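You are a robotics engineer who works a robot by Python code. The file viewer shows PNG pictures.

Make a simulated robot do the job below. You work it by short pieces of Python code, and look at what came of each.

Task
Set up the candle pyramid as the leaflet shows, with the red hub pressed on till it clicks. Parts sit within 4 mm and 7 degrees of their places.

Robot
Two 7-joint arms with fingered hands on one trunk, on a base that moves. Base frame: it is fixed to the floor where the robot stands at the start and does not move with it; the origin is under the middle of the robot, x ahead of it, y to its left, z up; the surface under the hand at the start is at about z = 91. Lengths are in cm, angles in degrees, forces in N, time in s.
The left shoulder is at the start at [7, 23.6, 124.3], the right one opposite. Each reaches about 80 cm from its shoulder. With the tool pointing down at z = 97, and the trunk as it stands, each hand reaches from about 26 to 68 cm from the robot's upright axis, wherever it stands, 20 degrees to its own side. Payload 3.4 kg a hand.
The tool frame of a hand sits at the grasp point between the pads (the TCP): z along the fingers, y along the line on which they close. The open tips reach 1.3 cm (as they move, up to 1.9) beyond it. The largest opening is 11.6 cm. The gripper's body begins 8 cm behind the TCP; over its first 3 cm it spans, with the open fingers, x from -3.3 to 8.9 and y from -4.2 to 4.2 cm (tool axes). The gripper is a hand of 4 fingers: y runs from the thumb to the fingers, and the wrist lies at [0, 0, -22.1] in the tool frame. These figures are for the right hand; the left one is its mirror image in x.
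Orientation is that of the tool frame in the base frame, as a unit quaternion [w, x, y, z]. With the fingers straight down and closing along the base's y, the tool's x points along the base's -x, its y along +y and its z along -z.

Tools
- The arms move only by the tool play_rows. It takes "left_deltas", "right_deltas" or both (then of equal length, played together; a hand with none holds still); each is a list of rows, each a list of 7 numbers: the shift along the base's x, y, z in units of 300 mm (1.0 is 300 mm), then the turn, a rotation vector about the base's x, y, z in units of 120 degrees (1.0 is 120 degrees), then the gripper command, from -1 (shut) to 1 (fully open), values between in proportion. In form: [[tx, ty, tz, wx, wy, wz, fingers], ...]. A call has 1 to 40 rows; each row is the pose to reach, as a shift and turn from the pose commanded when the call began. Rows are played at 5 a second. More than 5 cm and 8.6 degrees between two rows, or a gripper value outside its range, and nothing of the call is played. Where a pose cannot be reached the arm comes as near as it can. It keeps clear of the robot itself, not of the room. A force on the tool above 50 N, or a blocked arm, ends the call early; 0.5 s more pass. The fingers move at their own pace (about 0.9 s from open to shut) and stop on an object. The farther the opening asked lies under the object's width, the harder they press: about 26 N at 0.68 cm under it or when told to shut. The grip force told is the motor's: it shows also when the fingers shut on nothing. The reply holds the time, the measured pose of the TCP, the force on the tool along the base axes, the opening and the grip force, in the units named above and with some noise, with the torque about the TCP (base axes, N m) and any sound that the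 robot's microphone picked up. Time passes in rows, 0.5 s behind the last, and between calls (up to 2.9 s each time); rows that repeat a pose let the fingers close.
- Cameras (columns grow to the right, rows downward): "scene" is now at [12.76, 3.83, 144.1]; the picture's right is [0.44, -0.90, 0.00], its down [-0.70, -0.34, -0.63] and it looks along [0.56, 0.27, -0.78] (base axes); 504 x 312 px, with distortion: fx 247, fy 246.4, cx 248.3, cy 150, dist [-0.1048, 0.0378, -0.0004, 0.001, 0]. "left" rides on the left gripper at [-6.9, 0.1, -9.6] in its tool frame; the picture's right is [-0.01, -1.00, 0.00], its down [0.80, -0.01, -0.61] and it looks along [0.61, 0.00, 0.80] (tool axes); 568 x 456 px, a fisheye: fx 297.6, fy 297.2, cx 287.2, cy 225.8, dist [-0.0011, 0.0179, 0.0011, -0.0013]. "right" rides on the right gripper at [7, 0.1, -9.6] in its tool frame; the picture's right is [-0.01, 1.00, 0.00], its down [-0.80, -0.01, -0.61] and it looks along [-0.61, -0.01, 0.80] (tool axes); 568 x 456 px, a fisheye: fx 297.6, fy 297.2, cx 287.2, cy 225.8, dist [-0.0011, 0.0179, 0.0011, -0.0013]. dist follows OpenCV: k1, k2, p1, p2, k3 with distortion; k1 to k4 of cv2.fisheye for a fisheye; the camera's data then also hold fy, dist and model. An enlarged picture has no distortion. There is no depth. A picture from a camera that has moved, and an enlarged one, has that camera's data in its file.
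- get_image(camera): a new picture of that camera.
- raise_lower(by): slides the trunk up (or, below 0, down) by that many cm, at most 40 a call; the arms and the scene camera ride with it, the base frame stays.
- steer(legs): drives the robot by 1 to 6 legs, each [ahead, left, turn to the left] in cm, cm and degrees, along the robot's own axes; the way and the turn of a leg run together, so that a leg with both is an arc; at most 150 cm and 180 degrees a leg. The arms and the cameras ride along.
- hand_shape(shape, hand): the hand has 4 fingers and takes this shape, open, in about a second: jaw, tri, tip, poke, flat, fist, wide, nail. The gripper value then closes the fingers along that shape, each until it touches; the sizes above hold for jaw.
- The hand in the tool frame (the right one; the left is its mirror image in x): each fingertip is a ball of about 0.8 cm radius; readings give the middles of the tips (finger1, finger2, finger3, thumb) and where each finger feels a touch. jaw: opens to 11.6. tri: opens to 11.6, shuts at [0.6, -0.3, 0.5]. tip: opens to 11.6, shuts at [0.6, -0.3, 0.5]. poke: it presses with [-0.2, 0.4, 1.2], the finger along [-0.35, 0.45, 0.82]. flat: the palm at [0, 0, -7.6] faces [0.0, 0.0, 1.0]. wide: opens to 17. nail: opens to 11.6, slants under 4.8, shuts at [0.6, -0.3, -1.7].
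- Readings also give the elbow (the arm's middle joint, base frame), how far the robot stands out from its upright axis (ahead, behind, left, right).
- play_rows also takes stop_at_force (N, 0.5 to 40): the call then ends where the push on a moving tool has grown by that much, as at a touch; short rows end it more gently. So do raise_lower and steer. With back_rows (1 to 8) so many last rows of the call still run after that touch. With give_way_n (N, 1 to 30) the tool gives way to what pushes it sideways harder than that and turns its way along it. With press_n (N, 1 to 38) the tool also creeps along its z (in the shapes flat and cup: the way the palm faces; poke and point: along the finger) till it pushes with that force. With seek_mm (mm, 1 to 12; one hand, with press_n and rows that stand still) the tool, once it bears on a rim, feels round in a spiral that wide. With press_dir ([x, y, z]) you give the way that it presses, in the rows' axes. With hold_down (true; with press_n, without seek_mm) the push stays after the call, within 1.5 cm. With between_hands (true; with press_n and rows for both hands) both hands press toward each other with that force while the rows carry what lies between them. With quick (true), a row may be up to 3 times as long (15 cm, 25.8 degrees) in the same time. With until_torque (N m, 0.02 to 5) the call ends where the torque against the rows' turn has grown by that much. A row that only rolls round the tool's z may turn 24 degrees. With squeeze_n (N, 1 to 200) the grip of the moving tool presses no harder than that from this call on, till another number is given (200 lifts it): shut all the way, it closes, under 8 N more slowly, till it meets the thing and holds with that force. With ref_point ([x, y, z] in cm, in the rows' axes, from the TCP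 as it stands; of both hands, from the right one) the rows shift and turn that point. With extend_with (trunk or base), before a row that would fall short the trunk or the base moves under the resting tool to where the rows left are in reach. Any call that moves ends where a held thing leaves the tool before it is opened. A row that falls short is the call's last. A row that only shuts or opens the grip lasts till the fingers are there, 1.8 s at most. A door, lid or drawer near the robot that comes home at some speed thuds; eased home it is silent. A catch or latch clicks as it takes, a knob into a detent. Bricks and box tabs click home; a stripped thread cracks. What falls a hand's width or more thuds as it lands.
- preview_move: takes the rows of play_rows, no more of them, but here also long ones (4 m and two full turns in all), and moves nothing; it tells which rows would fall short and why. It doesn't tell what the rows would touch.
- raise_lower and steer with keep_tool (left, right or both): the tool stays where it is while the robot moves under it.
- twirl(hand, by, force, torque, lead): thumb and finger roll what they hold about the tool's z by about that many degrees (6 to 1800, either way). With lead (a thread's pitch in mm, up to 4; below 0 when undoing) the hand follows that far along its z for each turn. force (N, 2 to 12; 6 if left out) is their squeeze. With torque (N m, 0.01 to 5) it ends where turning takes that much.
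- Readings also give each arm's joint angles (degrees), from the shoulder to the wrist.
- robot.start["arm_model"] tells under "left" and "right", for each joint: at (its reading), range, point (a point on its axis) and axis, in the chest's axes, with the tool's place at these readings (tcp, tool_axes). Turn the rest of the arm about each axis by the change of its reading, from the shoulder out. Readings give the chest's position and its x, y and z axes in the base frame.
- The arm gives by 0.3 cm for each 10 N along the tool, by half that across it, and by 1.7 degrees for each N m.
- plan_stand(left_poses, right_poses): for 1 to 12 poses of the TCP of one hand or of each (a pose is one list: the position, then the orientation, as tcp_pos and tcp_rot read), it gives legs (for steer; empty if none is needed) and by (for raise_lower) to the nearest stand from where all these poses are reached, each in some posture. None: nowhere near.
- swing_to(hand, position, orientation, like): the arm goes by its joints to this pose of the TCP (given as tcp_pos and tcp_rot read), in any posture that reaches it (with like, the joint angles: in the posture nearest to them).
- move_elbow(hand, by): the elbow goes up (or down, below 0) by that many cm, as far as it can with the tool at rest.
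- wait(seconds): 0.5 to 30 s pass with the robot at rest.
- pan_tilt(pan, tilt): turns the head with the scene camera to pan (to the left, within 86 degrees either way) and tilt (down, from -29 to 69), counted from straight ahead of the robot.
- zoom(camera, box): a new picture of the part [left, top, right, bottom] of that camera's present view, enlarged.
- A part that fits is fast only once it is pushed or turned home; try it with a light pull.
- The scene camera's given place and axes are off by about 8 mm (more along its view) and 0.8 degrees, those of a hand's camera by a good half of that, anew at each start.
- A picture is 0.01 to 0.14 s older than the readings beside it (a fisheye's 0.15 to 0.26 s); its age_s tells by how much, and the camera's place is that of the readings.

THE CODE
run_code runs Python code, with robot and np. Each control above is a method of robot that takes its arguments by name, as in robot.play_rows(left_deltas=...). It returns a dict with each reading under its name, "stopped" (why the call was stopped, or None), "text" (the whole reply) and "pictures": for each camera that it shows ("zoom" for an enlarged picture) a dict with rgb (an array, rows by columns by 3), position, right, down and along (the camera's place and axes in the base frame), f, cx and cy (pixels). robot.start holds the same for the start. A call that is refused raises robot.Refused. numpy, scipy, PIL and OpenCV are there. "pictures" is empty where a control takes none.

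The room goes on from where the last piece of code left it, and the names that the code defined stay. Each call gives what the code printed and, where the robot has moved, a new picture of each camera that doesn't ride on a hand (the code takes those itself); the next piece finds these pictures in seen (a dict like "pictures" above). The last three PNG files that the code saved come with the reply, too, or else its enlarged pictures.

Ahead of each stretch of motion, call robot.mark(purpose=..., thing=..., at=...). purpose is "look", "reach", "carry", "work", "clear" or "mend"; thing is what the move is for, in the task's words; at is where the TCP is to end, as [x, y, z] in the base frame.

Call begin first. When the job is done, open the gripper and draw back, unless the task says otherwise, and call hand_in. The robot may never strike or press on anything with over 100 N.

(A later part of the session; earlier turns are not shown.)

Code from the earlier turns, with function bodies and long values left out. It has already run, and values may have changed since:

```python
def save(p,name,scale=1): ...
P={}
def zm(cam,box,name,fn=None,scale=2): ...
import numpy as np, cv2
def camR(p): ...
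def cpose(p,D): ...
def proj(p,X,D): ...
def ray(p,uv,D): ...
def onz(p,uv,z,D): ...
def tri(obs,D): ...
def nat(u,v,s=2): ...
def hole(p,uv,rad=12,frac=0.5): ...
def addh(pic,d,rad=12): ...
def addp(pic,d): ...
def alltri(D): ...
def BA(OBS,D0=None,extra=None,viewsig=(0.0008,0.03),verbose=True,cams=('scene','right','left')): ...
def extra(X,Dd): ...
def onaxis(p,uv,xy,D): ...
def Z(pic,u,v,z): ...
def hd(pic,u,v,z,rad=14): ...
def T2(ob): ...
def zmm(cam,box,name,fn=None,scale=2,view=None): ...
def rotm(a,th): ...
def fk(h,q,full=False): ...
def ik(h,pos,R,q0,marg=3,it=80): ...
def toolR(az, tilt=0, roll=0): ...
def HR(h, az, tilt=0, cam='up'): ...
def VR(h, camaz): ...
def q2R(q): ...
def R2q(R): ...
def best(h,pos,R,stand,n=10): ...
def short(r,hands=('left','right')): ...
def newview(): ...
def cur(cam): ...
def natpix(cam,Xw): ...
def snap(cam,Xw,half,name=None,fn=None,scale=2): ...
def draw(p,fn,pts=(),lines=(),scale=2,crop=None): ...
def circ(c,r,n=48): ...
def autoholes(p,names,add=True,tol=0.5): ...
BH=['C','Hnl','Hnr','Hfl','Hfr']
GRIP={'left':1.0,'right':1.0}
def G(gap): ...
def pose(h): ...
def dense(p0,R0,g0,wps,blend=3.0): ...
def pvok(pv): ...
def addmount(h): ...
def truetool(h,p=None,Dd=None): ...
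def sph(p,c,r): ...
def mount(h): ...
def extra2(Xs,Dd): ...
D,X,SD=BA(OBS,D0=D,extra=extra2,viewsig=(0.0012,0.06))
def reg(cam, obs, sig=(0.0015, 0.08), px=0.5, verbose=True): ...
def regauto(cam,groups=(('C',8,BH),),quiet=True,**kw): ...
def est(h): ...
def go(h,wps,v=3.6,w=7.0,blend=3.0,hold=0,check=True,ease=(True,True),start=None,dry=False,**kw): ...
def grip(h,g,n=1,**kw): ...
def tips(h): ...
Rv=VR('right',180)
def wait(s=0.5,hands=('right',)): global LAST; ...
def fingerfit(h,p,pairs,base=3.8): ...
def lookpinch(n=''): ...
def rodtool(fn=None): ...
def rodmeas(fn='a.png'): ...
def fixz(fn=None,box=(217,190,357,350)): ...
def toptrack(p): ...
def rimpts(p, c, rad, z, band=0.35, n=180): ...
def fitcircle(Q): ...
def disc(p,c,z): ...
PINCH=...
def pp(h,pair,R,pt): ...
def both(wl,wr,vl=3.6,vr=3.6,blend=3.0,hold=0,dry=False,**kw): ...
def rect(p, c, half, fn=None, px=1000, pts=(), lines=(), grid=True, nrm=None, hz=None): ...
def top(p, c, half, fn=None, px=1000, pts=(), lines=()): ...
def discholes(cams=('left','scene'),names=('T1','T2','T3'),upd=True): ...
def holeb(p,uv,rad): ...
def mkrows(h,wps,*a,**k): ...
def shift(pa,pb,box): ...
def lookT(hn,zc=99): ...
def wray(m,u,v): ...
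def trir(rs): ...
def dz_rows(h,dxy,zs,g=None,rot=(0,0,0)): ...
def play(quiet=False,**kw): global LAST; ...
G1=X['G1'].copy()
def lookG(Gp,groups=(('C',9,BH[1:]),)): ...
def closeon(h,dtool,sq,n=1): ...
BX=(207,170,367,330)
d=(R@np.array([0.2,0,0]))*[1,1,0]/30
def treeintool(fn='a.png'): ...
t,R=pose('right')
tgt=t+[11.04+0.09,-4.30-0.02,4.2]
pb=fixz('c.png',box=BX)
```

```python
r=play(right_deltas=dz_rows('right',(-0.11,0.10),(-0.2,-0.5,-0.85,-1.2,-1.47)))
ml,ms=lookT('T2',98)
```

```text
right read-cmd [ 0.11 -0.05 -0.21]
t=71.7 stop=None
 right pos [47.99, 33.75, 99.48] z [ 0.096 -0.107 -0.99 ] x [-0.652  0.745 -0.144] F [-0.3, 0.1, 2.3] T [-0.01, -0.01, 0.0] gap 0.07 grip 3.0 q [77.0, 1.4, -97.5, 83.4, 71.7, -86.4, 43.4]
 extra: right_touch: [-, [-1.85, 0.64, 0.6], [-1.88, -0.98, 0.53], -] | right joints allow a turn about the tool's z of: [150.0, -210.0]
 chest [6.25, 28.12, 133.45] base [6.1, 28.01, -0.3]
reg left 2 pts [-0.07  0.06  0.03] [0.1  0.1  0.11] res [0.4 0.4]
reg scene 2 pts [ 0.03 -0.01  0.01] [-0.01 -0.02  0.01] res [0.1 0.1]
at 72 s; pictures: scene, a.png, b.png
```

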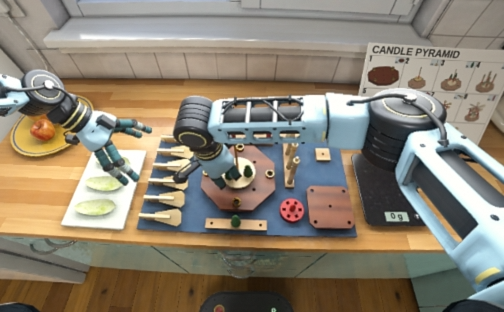

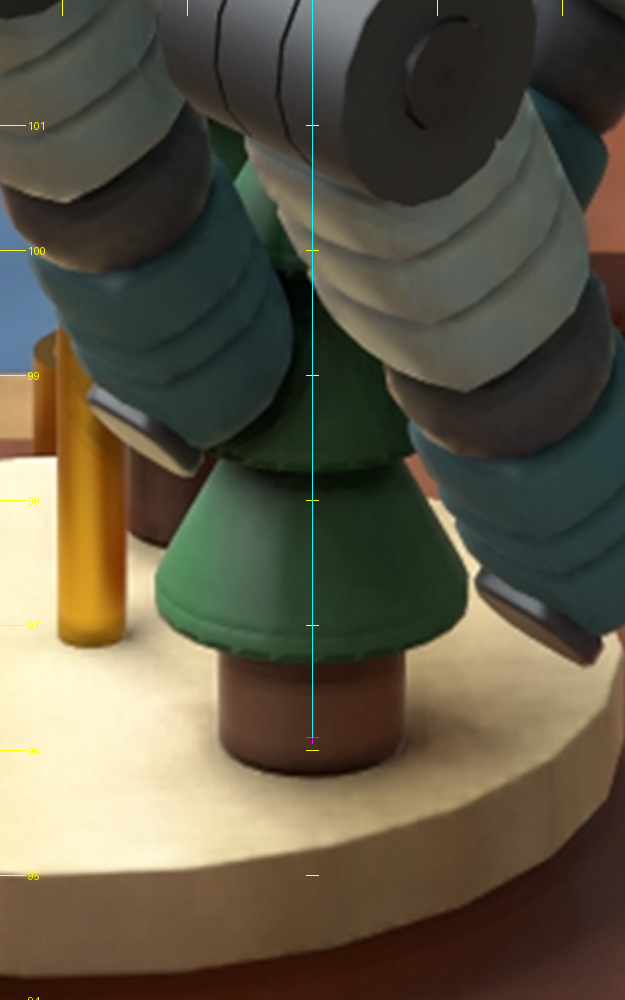

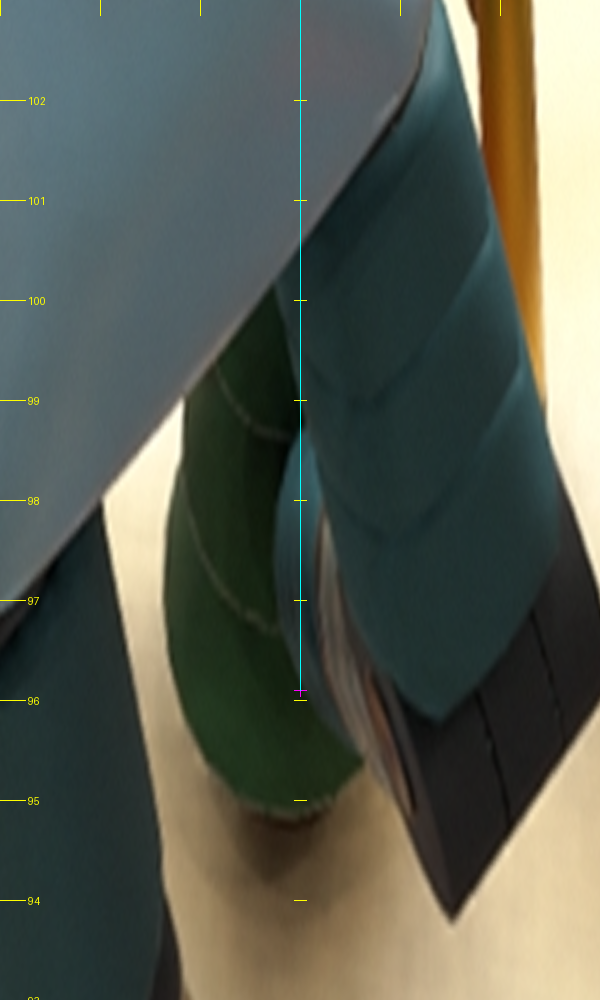

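```python
robot.mark(purpose='clear',thing='tree 2',at=[48,33.8,104])
r=grip('right',G(2.7),1,quiet=True)
R3=HR('right',112,8,'down'); G2=X['G2'].copy(); G2[2]=98.42; print(G2)
t,R=pose('right'); t=t+[0.08,0.03,0.0]
PINCH['right','f']=np.array([-1.95,0,0.42])
tg=pp('right','f',R3,[G2[0],G2[1],96.66])
robot.mark(purpose='reach',thing='tree 3',at=tg.round(1).tolist())
r=go('right',[(t+[0,0,4.6],None,None),(tg+[0,0,5.5],R3,None),(tg,None,None)],v=3.2,w=8,blend=[2,2.5],hold=1,start=(t,R))
m=lookG(G2); print(tg); pb=fixz('c.png',box=BX)
```

```text
[38.08505995 30.44057089 98.42      ]
  right read-cmd [ 0.05 -0.   -0.24]
t=74.9 stop=None
 right pos [37.2, 32.29, 96.86] z [ 0.049 -0.13  -0.99 ] x [-0.364  0.921 -0.139] F [0.0, -0.2, 0.5] T [-0.02, 0.03, -0.02] gap 2.76 grip 0.0 q [71.8, 4.5, -101.0, 102.4, 67.9, -90.2, 79.6]
 extra: right joints allow a turn about the tool's z of: [110.0, -250.0]
 chest [6.29, 28.21, 133.19] base [6.1, 28.01, -0.3]
reg left 2 pts [-0.07  0.06  0.03] [0.11 0.1  0.11] res [0.4 0.4]
reg right 1 pts [-0.04  0.1   0.04] [ 0.17  0.15 -0.21] res [0.3]
tool [37.38  32.227 97.233]
[37.33978934 32.28518039 96.80452504]
at 75 s; pictures: scene, a.png, b.png, c.png
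```

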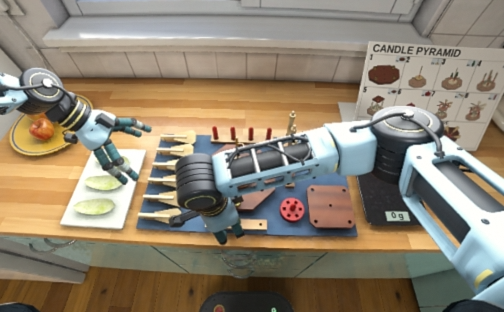

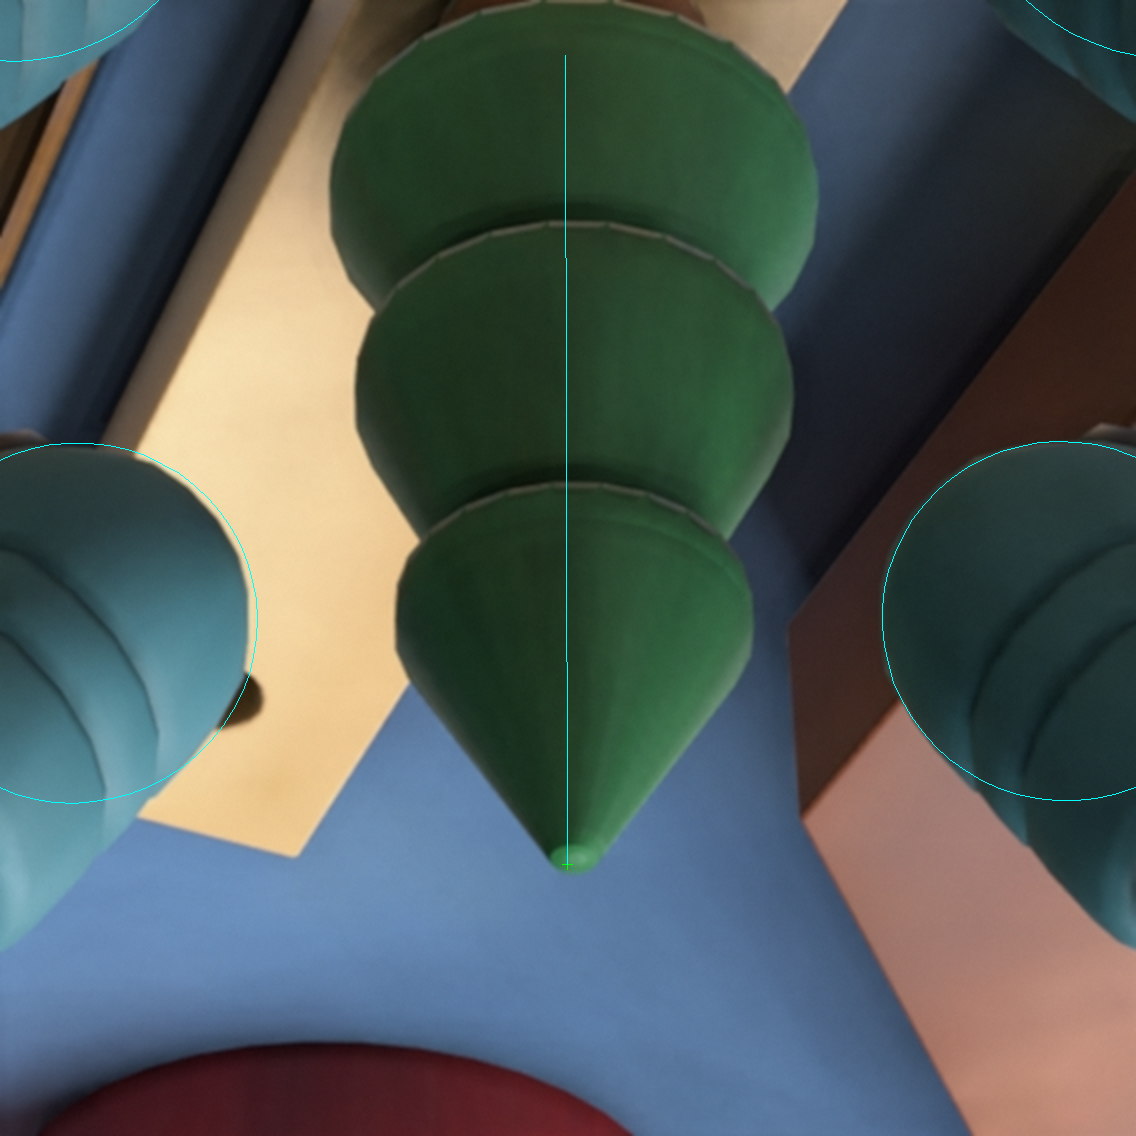

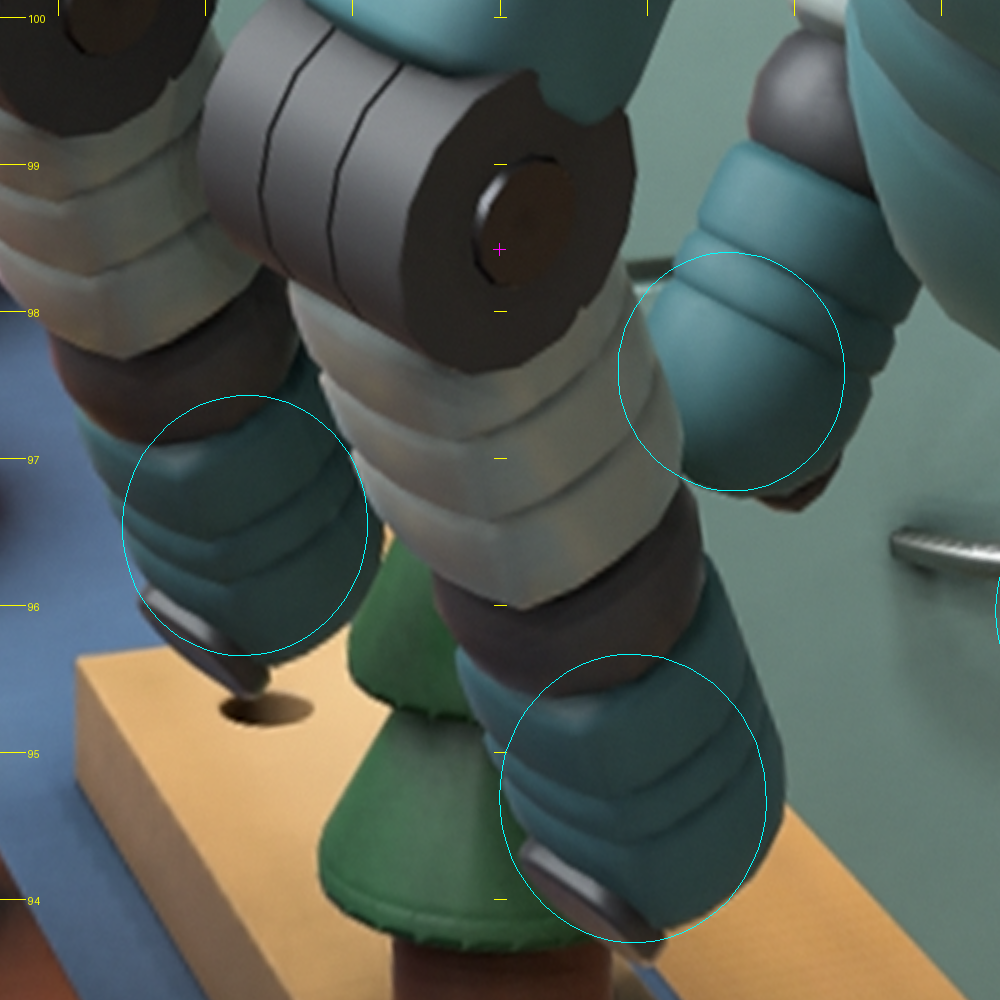

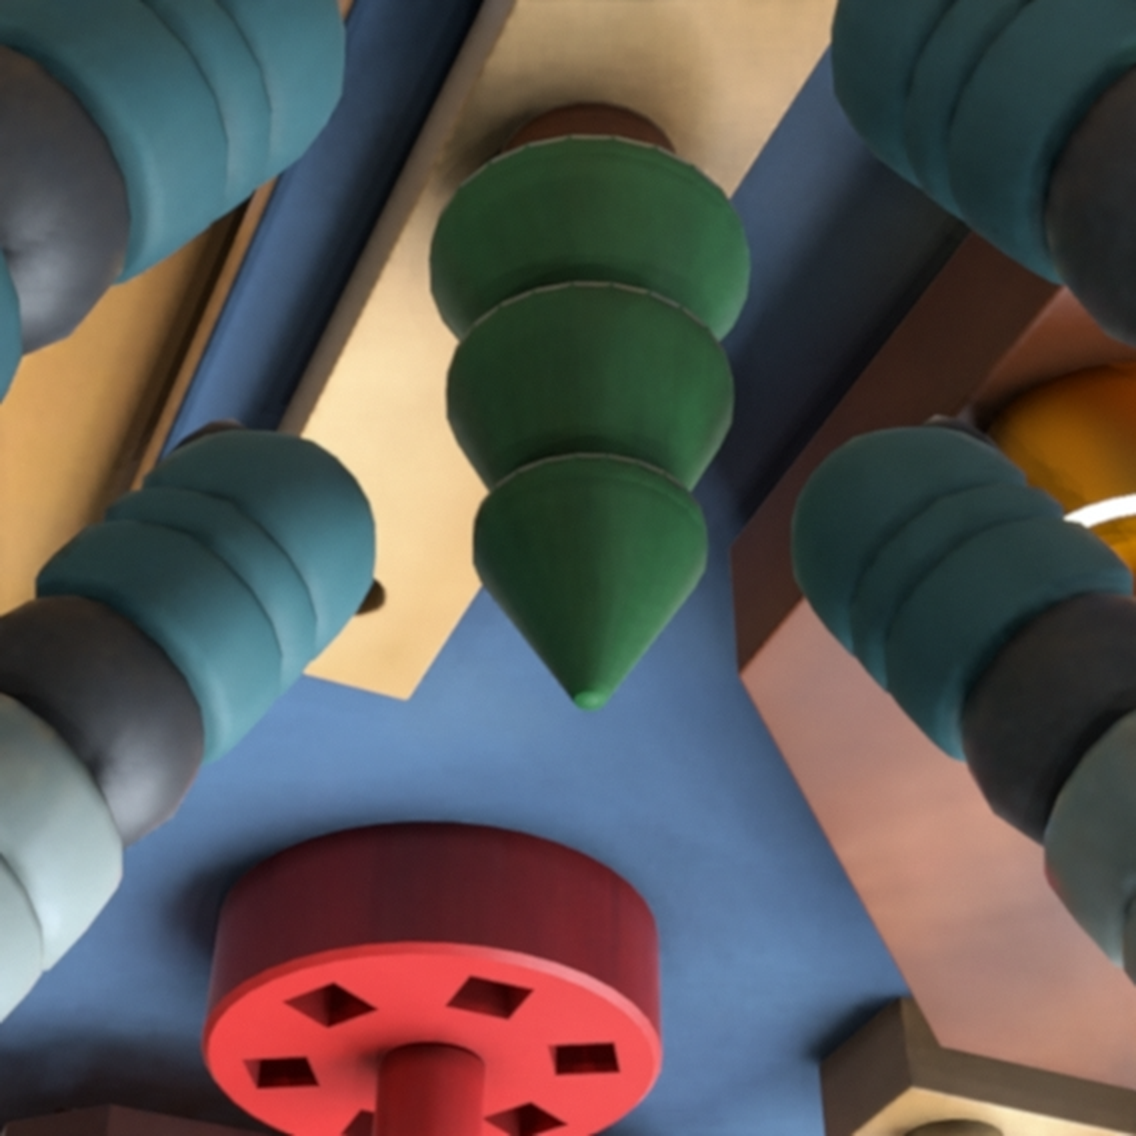

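```python
r=wait(0.5); m=lookG(G2); print(tg); pb=fixz('c.png',box=BX)
```

```text
t=75.4 stop=None
 right pos [37.22, 32.28, 96.86] z [ 0.05  -0.128 -0.99 ] x [-0.364  0.921 -0.138] F [-0.6, -0.3, 0.5] T [0.02, -0.01, -0.01] gap 2.76 grip 0.1 q [71.8, 4.5, -101.0, 102.4, 67.8, -90.2, 79.5]
 extra: left_mean force: [0.43, 0.44, 0.44] | right_mean force: [0.11, -0.03, -0.13]
 chest [6.3, 28.2, 133.19] base [6.1, 28.01, -0.3]
reg left 2 pts [-0.08  0.05  0.03] [0.09 0.12 0.11] res [0.4 0.4]
reg right 1 pts [ 0.01  0.05 -0.02] [ 0.08 -0.04 -0.07] res [0.1]
tool [37.29  32.226 97.001]
[37.33978934 32.28518039 96.80452504]
at 75 s; pictures: scene, a.png, b.png, c.png
```

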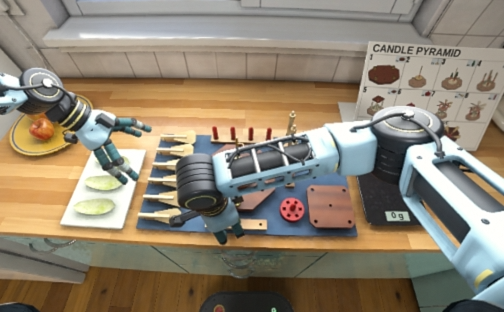

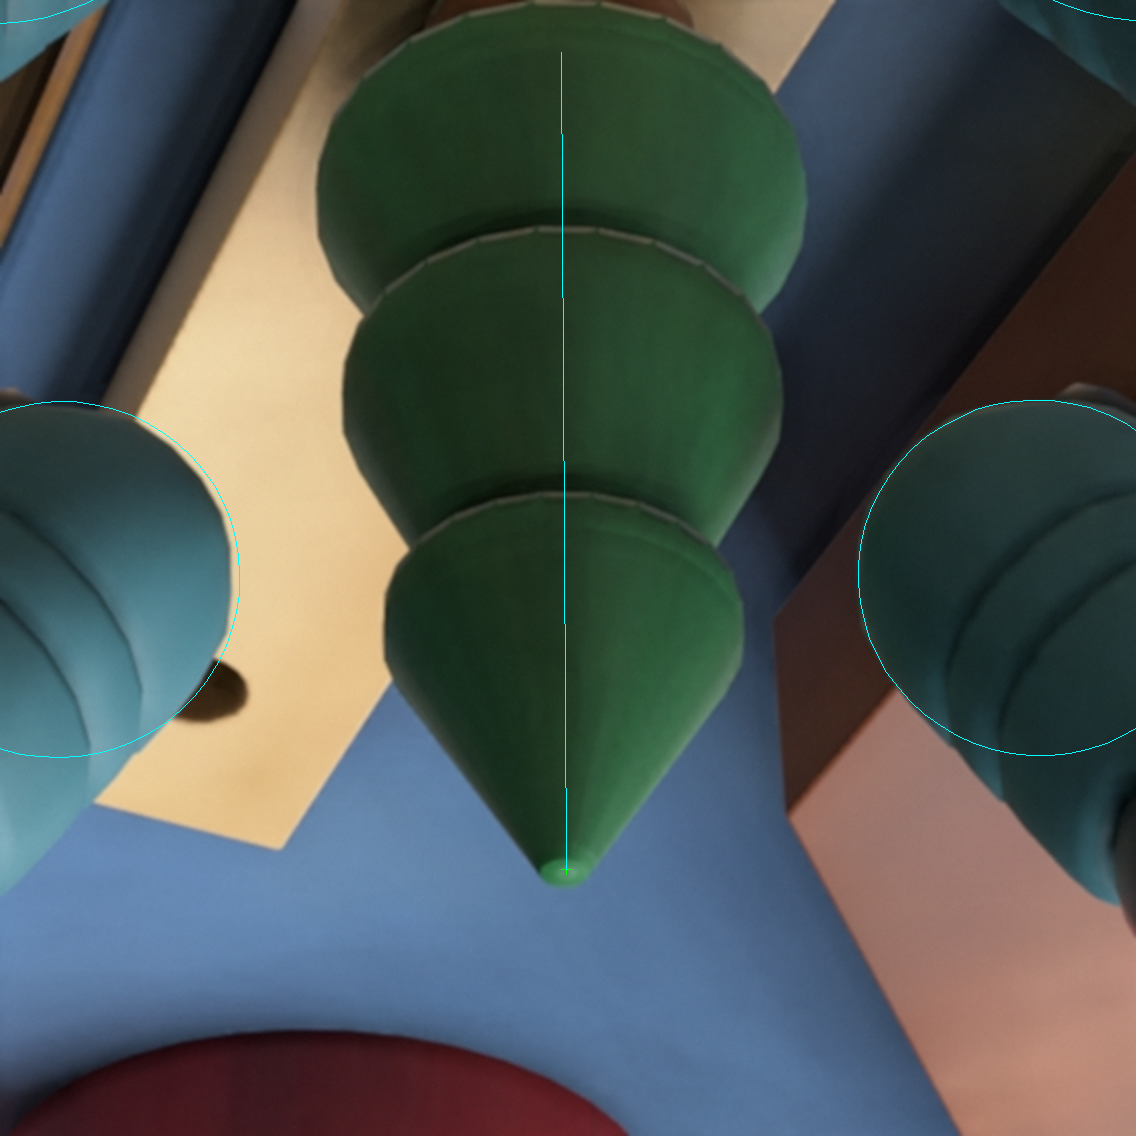

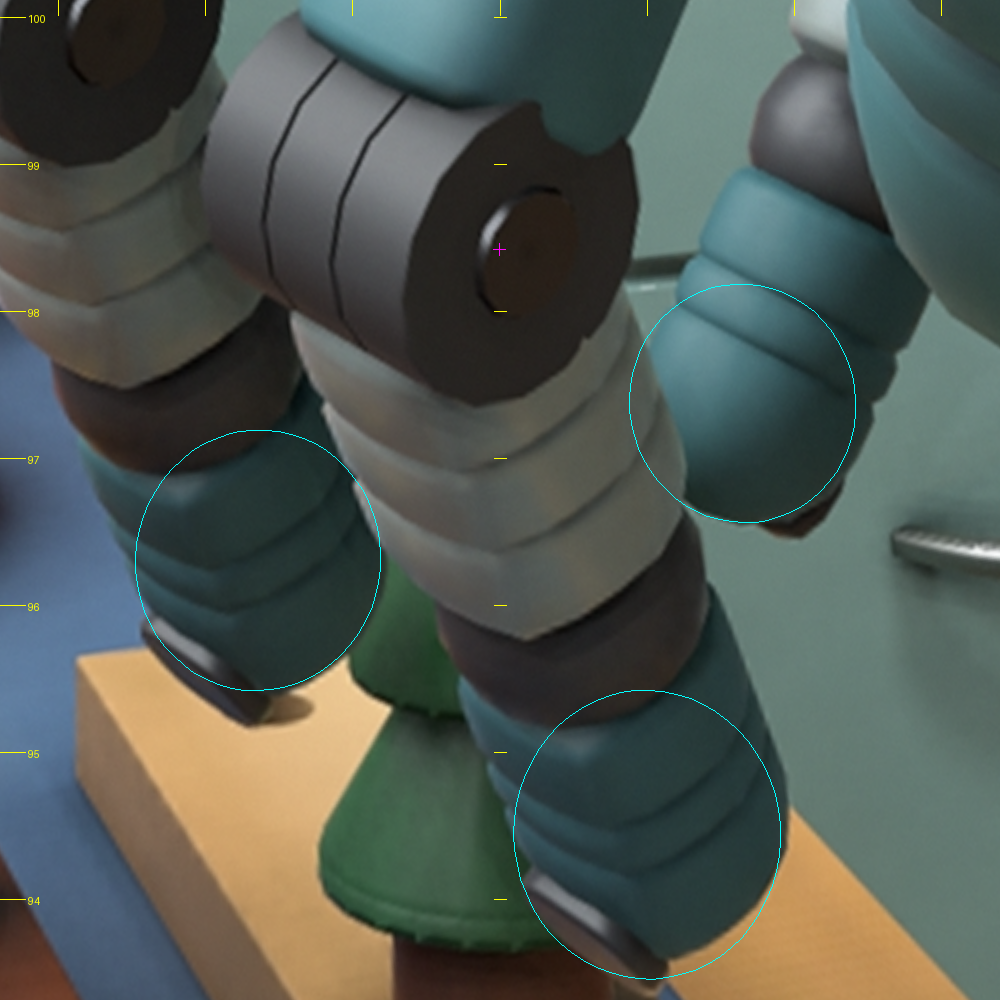

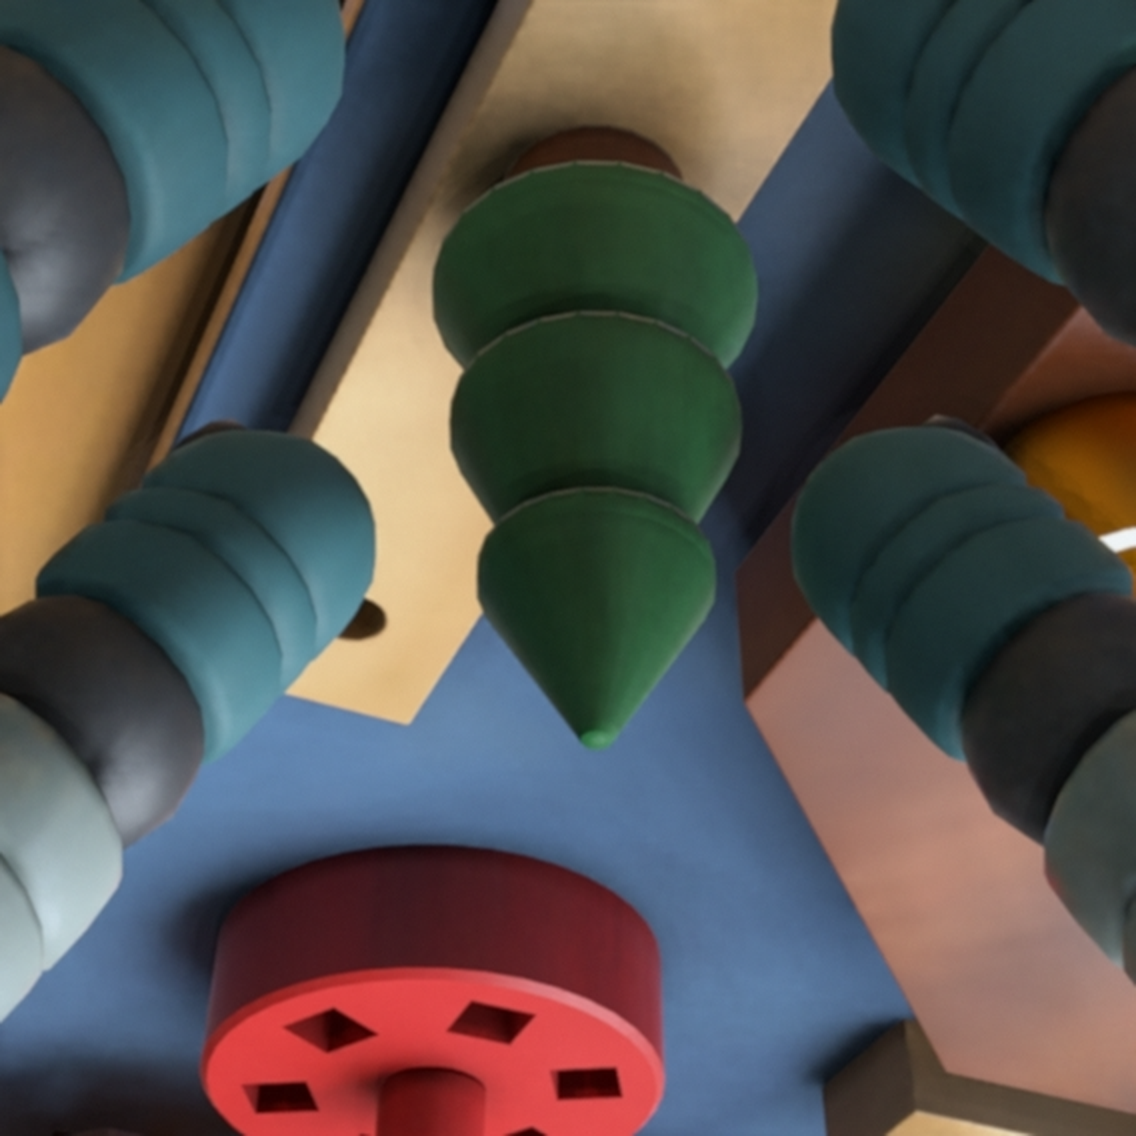

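```python
R=pose('right')[1]; d=(R@np.array([0.02,0.04,0]))*[1,1,0]+[0,0,-0.17]; g=GRIP['right']
r=play(right_deltas=[[*(d/30),0,0,0,g],[*(d/30),0,0,0,-1]],squeeze_n=2.5); print(r['right_fingertips'])
pb=fixz('c.png',box=BX)
regauto('left',[('C',8,['Hnl','Hfl'])]); discholes(cams=('left',),names=('T3',),upd=False)
```

```text
right read-cmd [ 0.07 -0.08 -0.02]
t=77.4 stop=None
 right pos [37.25, 32.25, 96.91] z [ 0.05  -0.128 -0.99 ] x [-0.364  0.921 -0.138] F [1.0, -0.1, -0.2] T [0.01, -0.01, 0.04] gap 0.14 grip 2.6 q [71.7, 4.5, -101.2, 102.3, 67.6, -90.0, 79.4]
 extra: right_touch: [-, [-1.91, 0.68, 0.58], [-1.93, -0.81, 0.46], -] | right joints allow a turn about the tool's z of: [110.0, -250.0]
 chest [6.3, 28.2, 133.19] base [6.1, 28.01, -0.3]
[[1.91, 0.65, 0.53], [-1.91, 1.33, 0.51], [-1.9, -1.41, 0.55], [1.95, -0.53, 0.33]]
reg left 2 pts [-0.07  0.05  0.03] [0.09 0.11 0.1 ] res [0.4 0.4]
   left T3 [53.897 30.377 96.11 ] dia 0.66
at 77 s; pictures: scene, c.png
```

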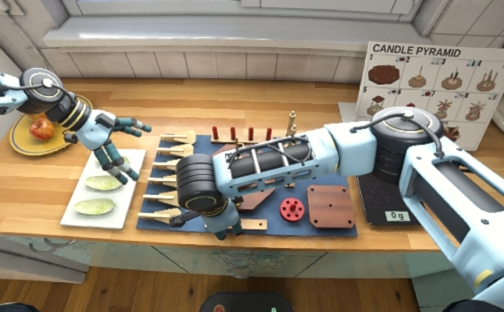

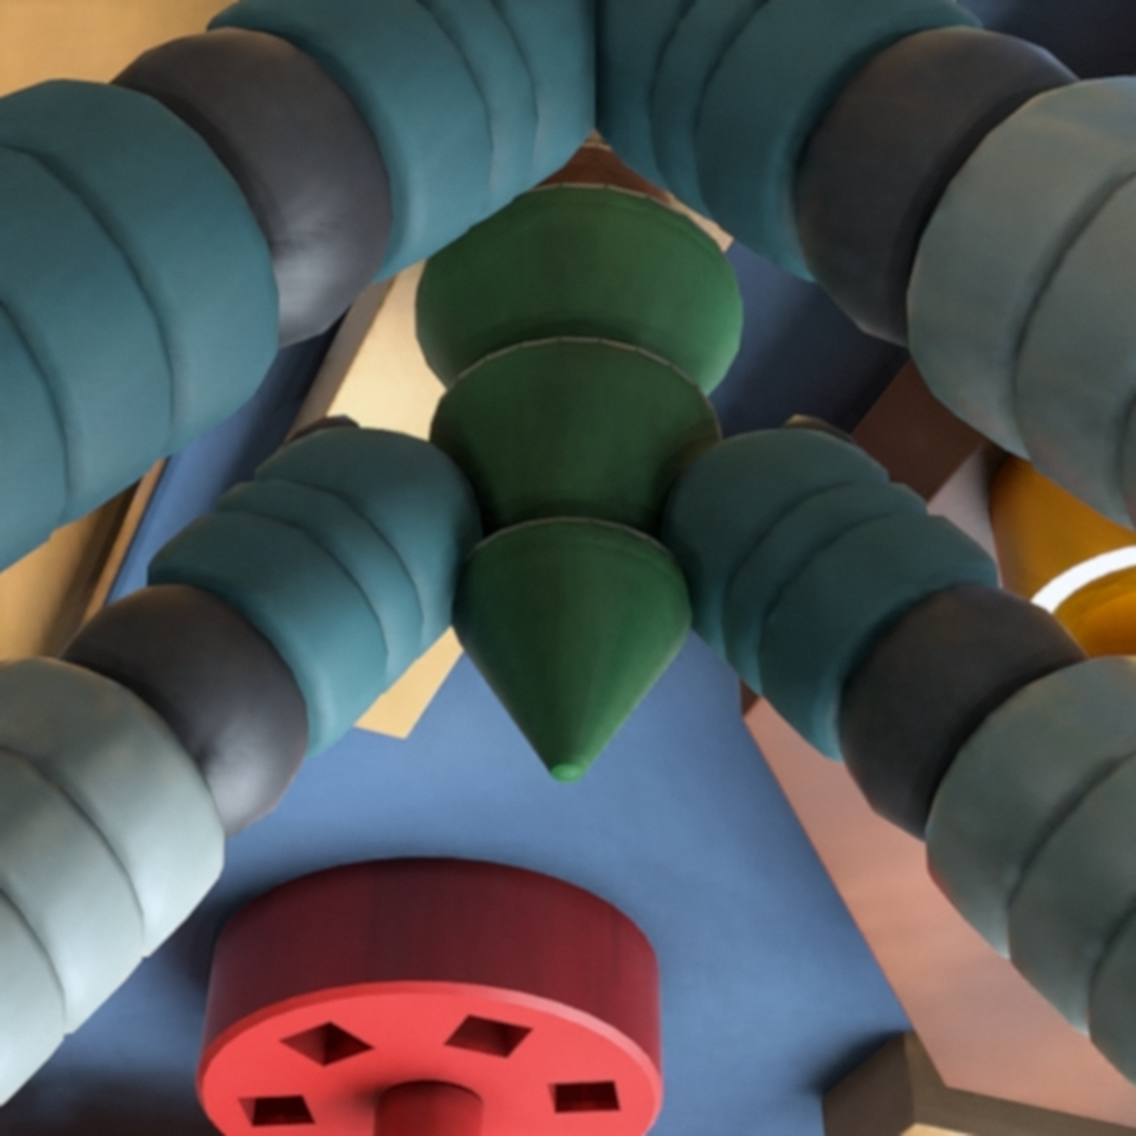

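```python
X['T3']=np.array([53.895,30.41,96.10])
t,R=pose('right'); t=t+[0.05,-0.02,-0.05]
def pol(a,r,z): return np.array([X['C'][0]+r*np.cos(np.radians(a)),X['C'][1]+r*np.sin(np.radians(a)),z])
PT=np.array([-1.95,-0.06,0.42])
w=[(t+[0,0,5.4],None,None)]
for a,rr,az in ((145,9.5,98),(95,7.4,72),(50,6.2,40)):
    Rr=HR('right',az,8,'down'); w.append((pol(a,rr,102.1)-Rr@PT,Rr,None))
R4=HR('right',18,8,'down'); w.append((X['T3']+[0,0,5.6]-R4@PT,R4,None)); tgt=X['T3']+[0,0,4.95]-R4@PT; w.append((tgt,None,None))
robot.mark(purpose='carry',thing='tree 3',at=(tgt-[0,0,1.4]).round(1).tolist())
r=go('right',w,v=3.2,w=8,blend=[3,4,4,3,0.6],hold=2,start=(t,R))
ml,ms=lookT('T3'); pb=fixz('c.png',box=BX); regauto('right',[('C',9,BH[1:])])
```

```text
right read-cmd [ 0.18  0.02 -0.11]
t=81.3 stop=None
 right pos [55.87, 31.08, 101.15] z [-0.132 -0.044 -0.99 ] x [ 0.939  0.315 -0.139] F [0.4, 0.9, -0.9] T [0.03, -0.02, 0.03] gap 0.16 grip 2.6 q [72.7, -2.3, -81.9, 54.0, 75.5, -92.9, 127.1]
 extra: left_mean force: [0.1, -0.49, 0.49] | right_mean force: [-0.18, -0.28, -0.56] | right_touch: [-, [-1.93, 0.68, 0.51], [-1.95, -0.9, 0.44], -] | right joints allow a turn about the tool's z of: [40.0, -300.0]
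 chest [6.5, 28.28, 133.47] base [6.1, 28.01, -0.3]
reg left 2 pts [-0.08  0.05  0.03] [0.08 0.13 0.12] res [0.5 0.4]
reg scene 4 pts [ 0.02 -0.    0.01] [-0.01 -0.02  0.01] res [0.1 0.1 0.  0.1]
reg right 1 pts [ 0. -0. -0.] [-0.01 -0.   -0.  ] res [0.]
at 81 s; pictures: scene, a.png, b.png, c.png
```

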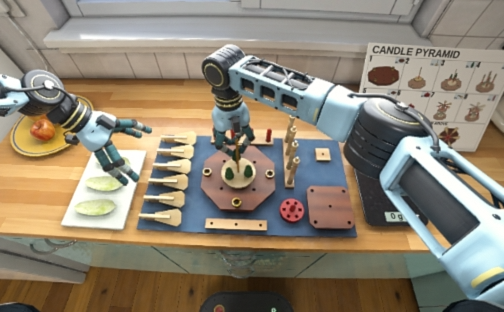

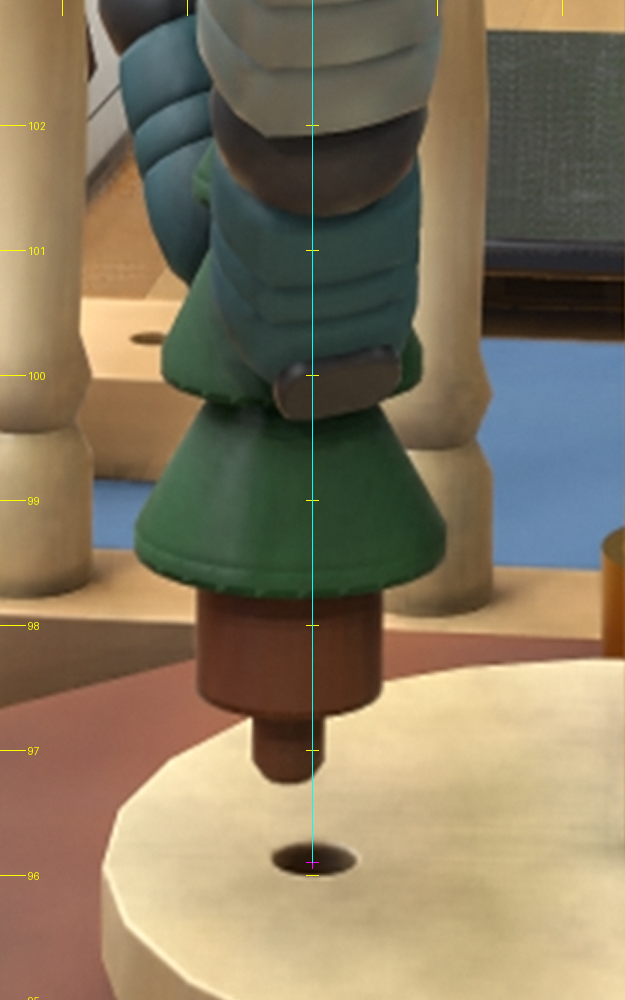

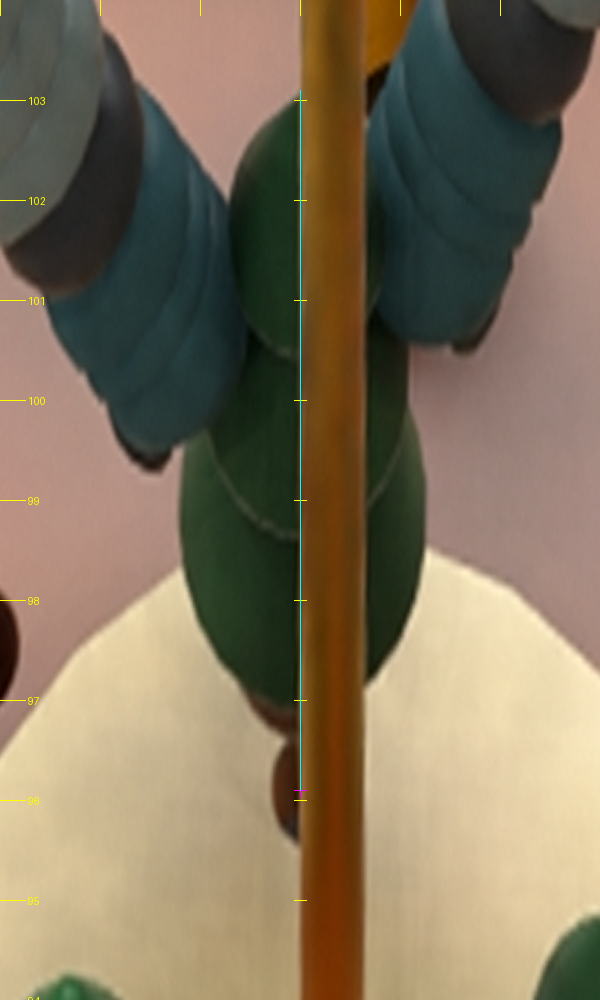

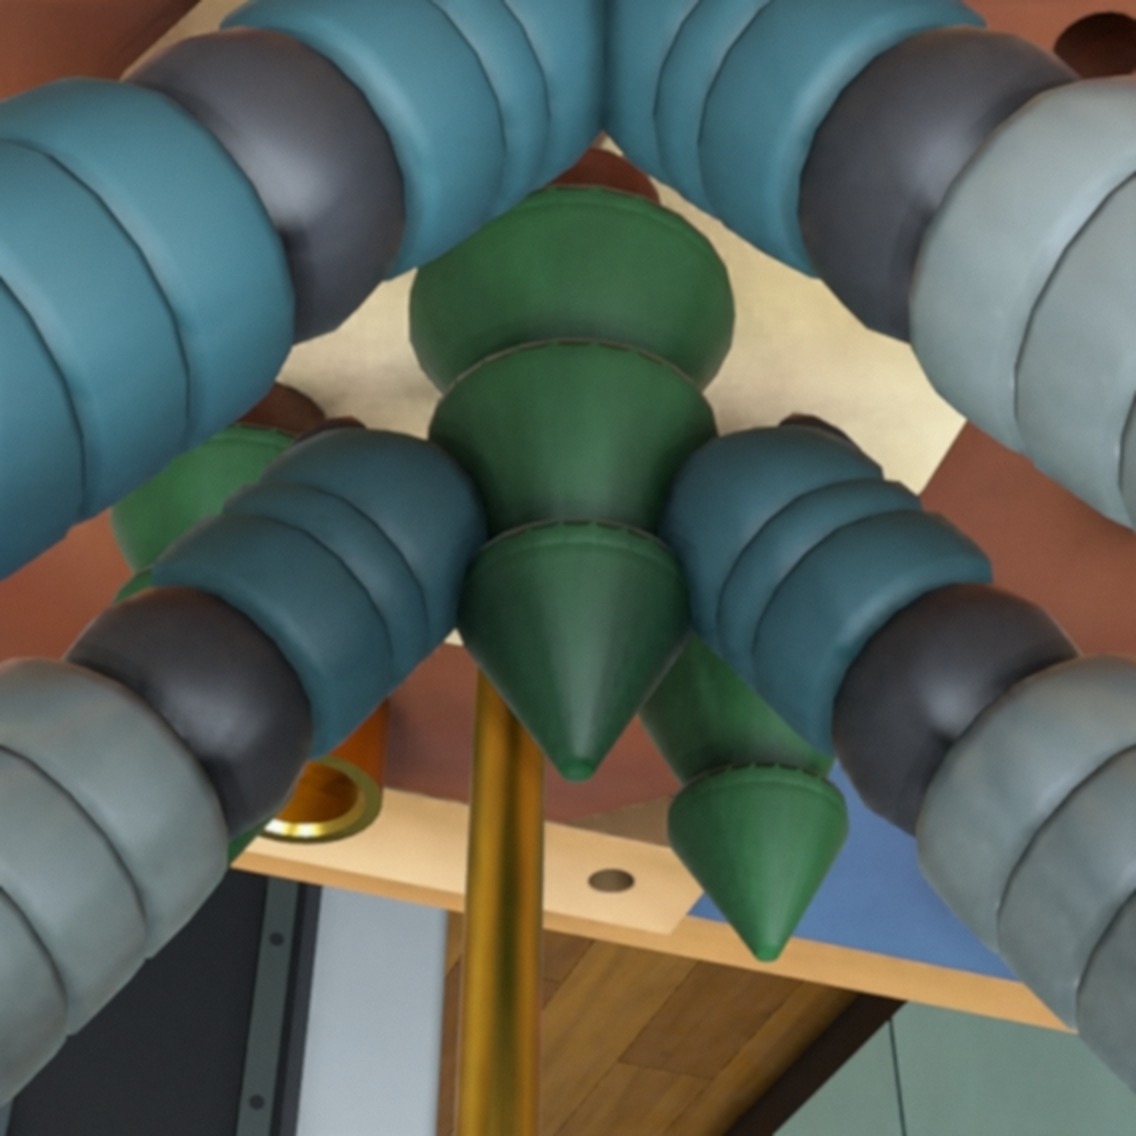

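```python
r=play(right_deltas=dz_rows('right',(-0.175,0.02),(-0.15,-0.4,-0.75,-1.1,-1.38)))
ml,ms=lookT('T3',98)
```

```text
right read-cmd [ 0.15 -0.08 -0.21]
t=82.7 stop=None
 right pos [55.66, 31.0, 99.67] z [-0.134 -0.046 -0.99 ] x [ 0.941  0.308 -0.142] F [0.1, 0.4, 1.8] T [-0.02, 0.04, -0.01] gap 0.16 grip 2.5 q [71.3, -2.6, -82.4, 53.3, 74.7, -91.7, 127.3]
 extra: right_touch: [-, [-1.84, 0.73, 0.49], [-1.92, -0.9, 0.48], -] | right joints allow a turn about the tool's z of: [40.0, -300.0]
 chest [6.49, 28.25, 133.47] base [6.1, 28.01, -0.3]
reg left 2 pts [-0.07  0.05  0.03] [0.09 0.11 0.11] res [0.4 0.4]
reg scene 4 pts [ 0.02 -0.02  0.01] [-0.02 -0.02  0.01] res [0.1 0.1 0.  0.1]
at 83 s; pictures: scene, a.png, b.png
```

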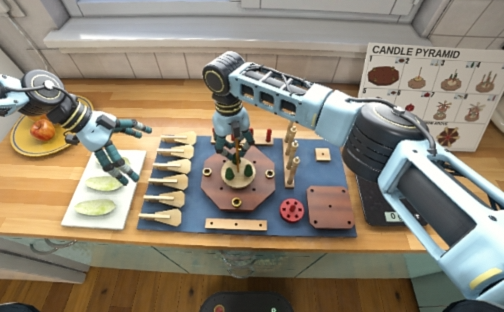

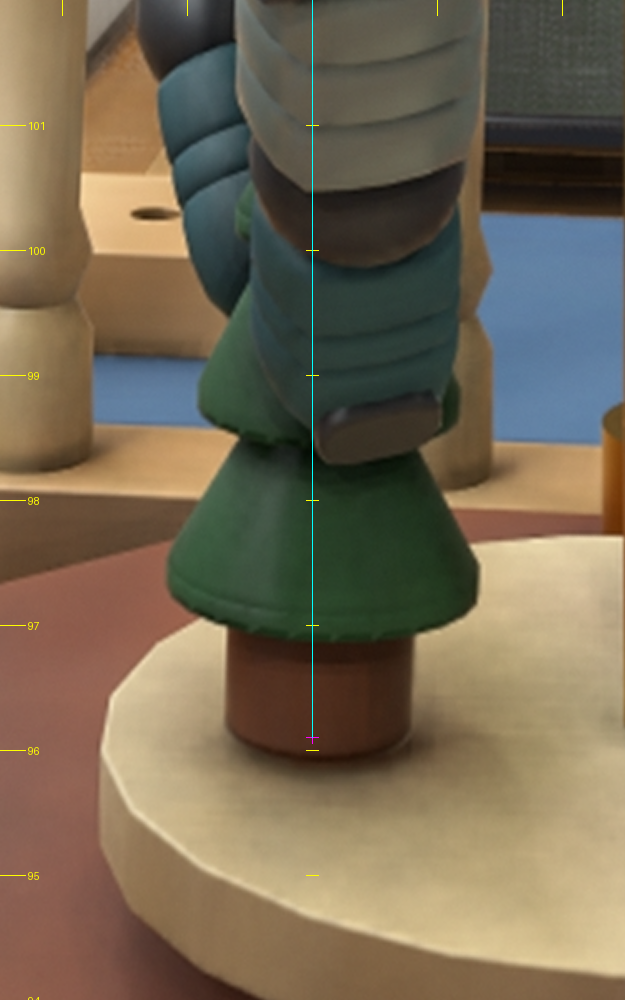

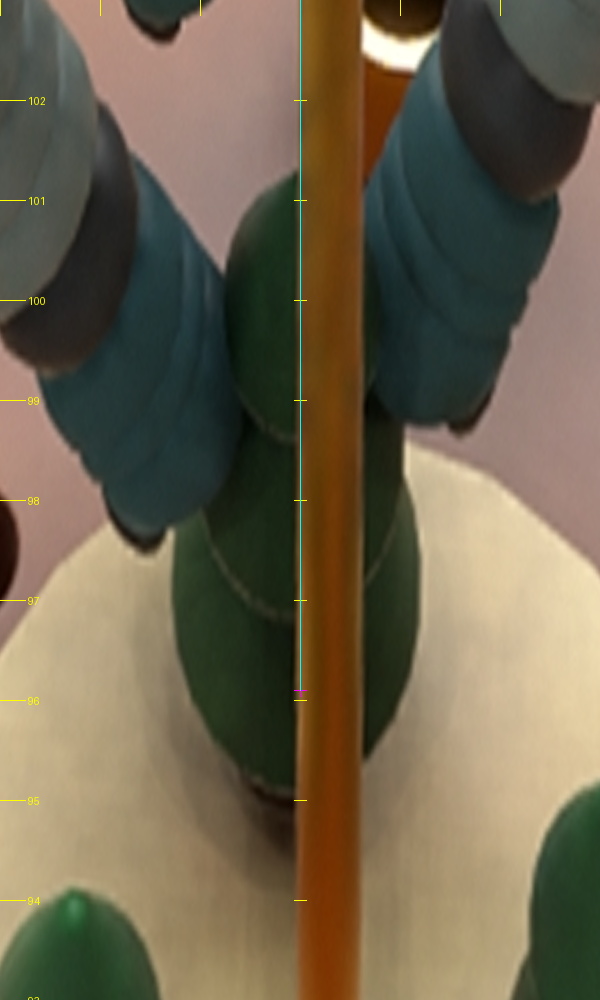

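```python
for k in (1,2,3,4): print(X['K%d'%k].round(2))
p=snap('left',X['K1']-[0,0,6],7,'tl'); m=rect(p,X['K1']-[0,0,6.2],3,'a.png',hz=7,px=1100,pts=[X['K1']]); print(m['s'])
p=P['r3_k']; m=rect(p,X['K2']-[0,0,6.2],3,'b.png',hz=7,px=1100,pts=[X['K2']])
```

```text
[ 49.28  16.18 105.81]
[ 53.87  15.97 105.79]
[ 58.46  15.76 105.77]
[ 63.08  15.58 105.78]
78.57142857142857
at 83 s; pictures: a.png, b.png
```

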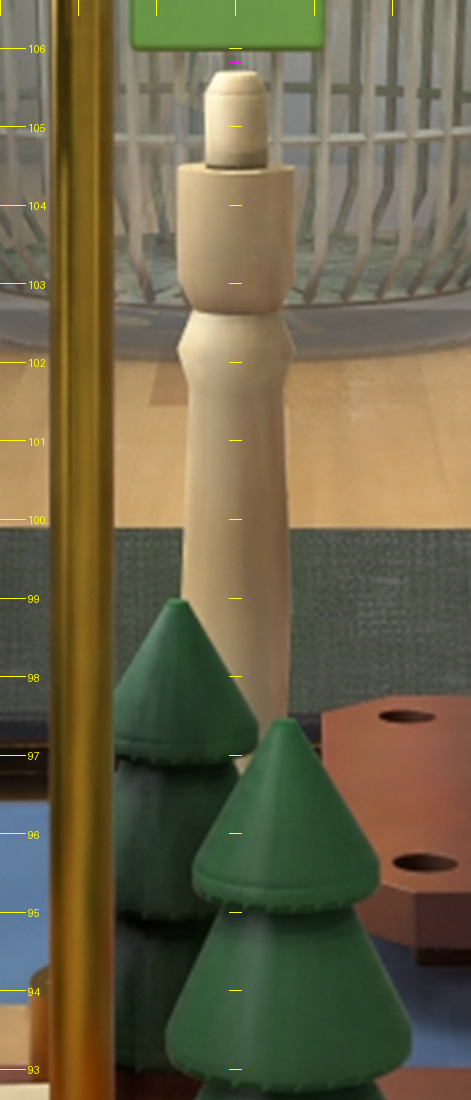

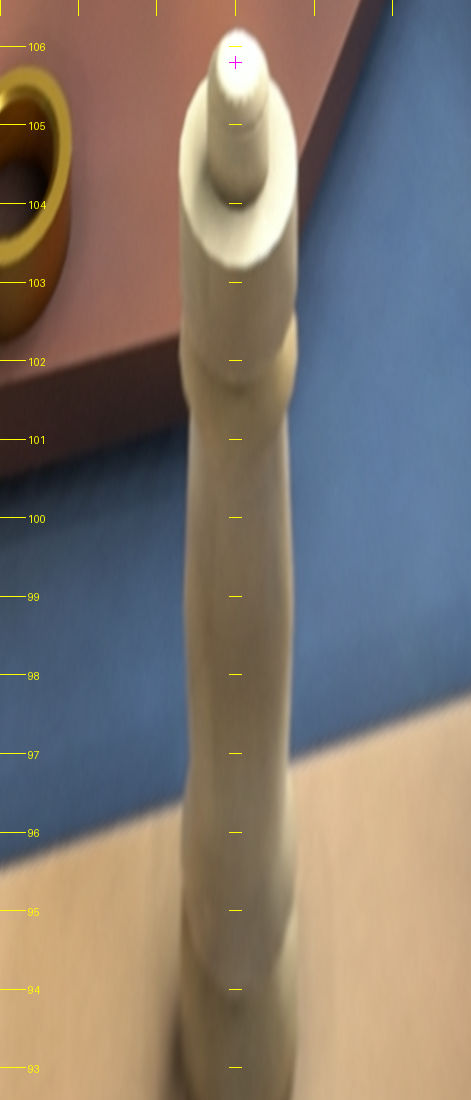

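```python
robot.mark(purpose='clear',thing='tree 3',at=[55.7,31,104.5])
r=grip('right',G(2.8),1,quiet=True)
PINCH['right','n']=np.array([1.93,0,0.42]); PINCH['right','f']=np.array([-1.89,0,0.42])
t,R=pose('right'); Kp=X['K4'].copy(); tg=pp('right','n',Rv,[Kp[0],Kp[1],102.62])
robot.mark(purpose='reach',thing='column 1',at=tg.round(1).tolist())
r=go('right',[(t+[0.4,0.1,4.8],None,None),([60,27,110.5],HR('right',45,4,'down'),None),([62,21,111],VR('right',120),None),(tg+[0,0,6.5],Rv,None),(tg,None,None)],v=3.4,w=8,blend=[2,3,3,2],hold=2,start=(t,R))
def lookK(Kp,pair,groups=(('C',9,BH[1:]),)):
    regauto('right',groups); t,R=truetool('right')
    p=snap('right',Kp-[0,0,5],5,'tr'); draw(p,'a.png',pts=[Kp],lines=[circ([Kp[0],Kp[1],104.48],0.745),circ([Kp[0],Kp[1],93.35],0.745)]+[sph(p,c,0.8) for c in tips('right')])
    print('tool',t.round(3),'column in tool',(R.T@(np.array([Kp[0],Kp[1],102.62])-t)).round(3),'want',PINCH['right',pair])
lookK(Kp,'n')
regauto('left',[('C',8,['Hnl','Hfl'])]); p=snap('left',Kp-[0,0,3],4,'tl'); m=rect(p,Kp-[0,0,3],3,'b.png',hz=4,pts=[Kp],lines=[sph(p,c,0.8) for c in tips('right')])
p=snap('left',X['C']+[0,0,4],6,'tl2'); m2=rect(p,X['C']+[0,0,4],6,'c.png',hz=5)
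```

```text
right read-cmd [ 0.15 -0.2  -0.04]
t=89.5 stop=None
 right pos [65.01, 15.47, 103.25] z [ 0.    -0.004 -1.   ] x [-1.    -0.006  0.   ] F [-0.1, -0.1, -0.2] T [-0.01, 0.02, 0.04] gap 2.85 grip 0.0 q [78.0, 17.9, -83.8, 57.1, 78.9, -85.9, -51.4]
 extra: left_mean force: [-0.71, -0.43, -0.12] | right_mean force: [0.6, -0.1, 0.1] | right joints allow a turn about the tool's z of: [220.0, -120.0]
 chest [6.44, 27.97, 133.53] base [6.1, 28.01, -0.3]
reg right 2 pts [ 0.03  0.03 -0.03] [-0.03 -0.06 -0.09] res [0.2 0.2]
tool [ 65.09   15.442 103.207] column in tool [2.013 0.147 0.589] want [1.93 0.   0.42]
reg left 2 pts [-0.07  0.05  0.03] [0.1 0.1 0.1] res [0.4 0.4]
at 90 s; pictures: scene, a.png, b.png, c.png
```

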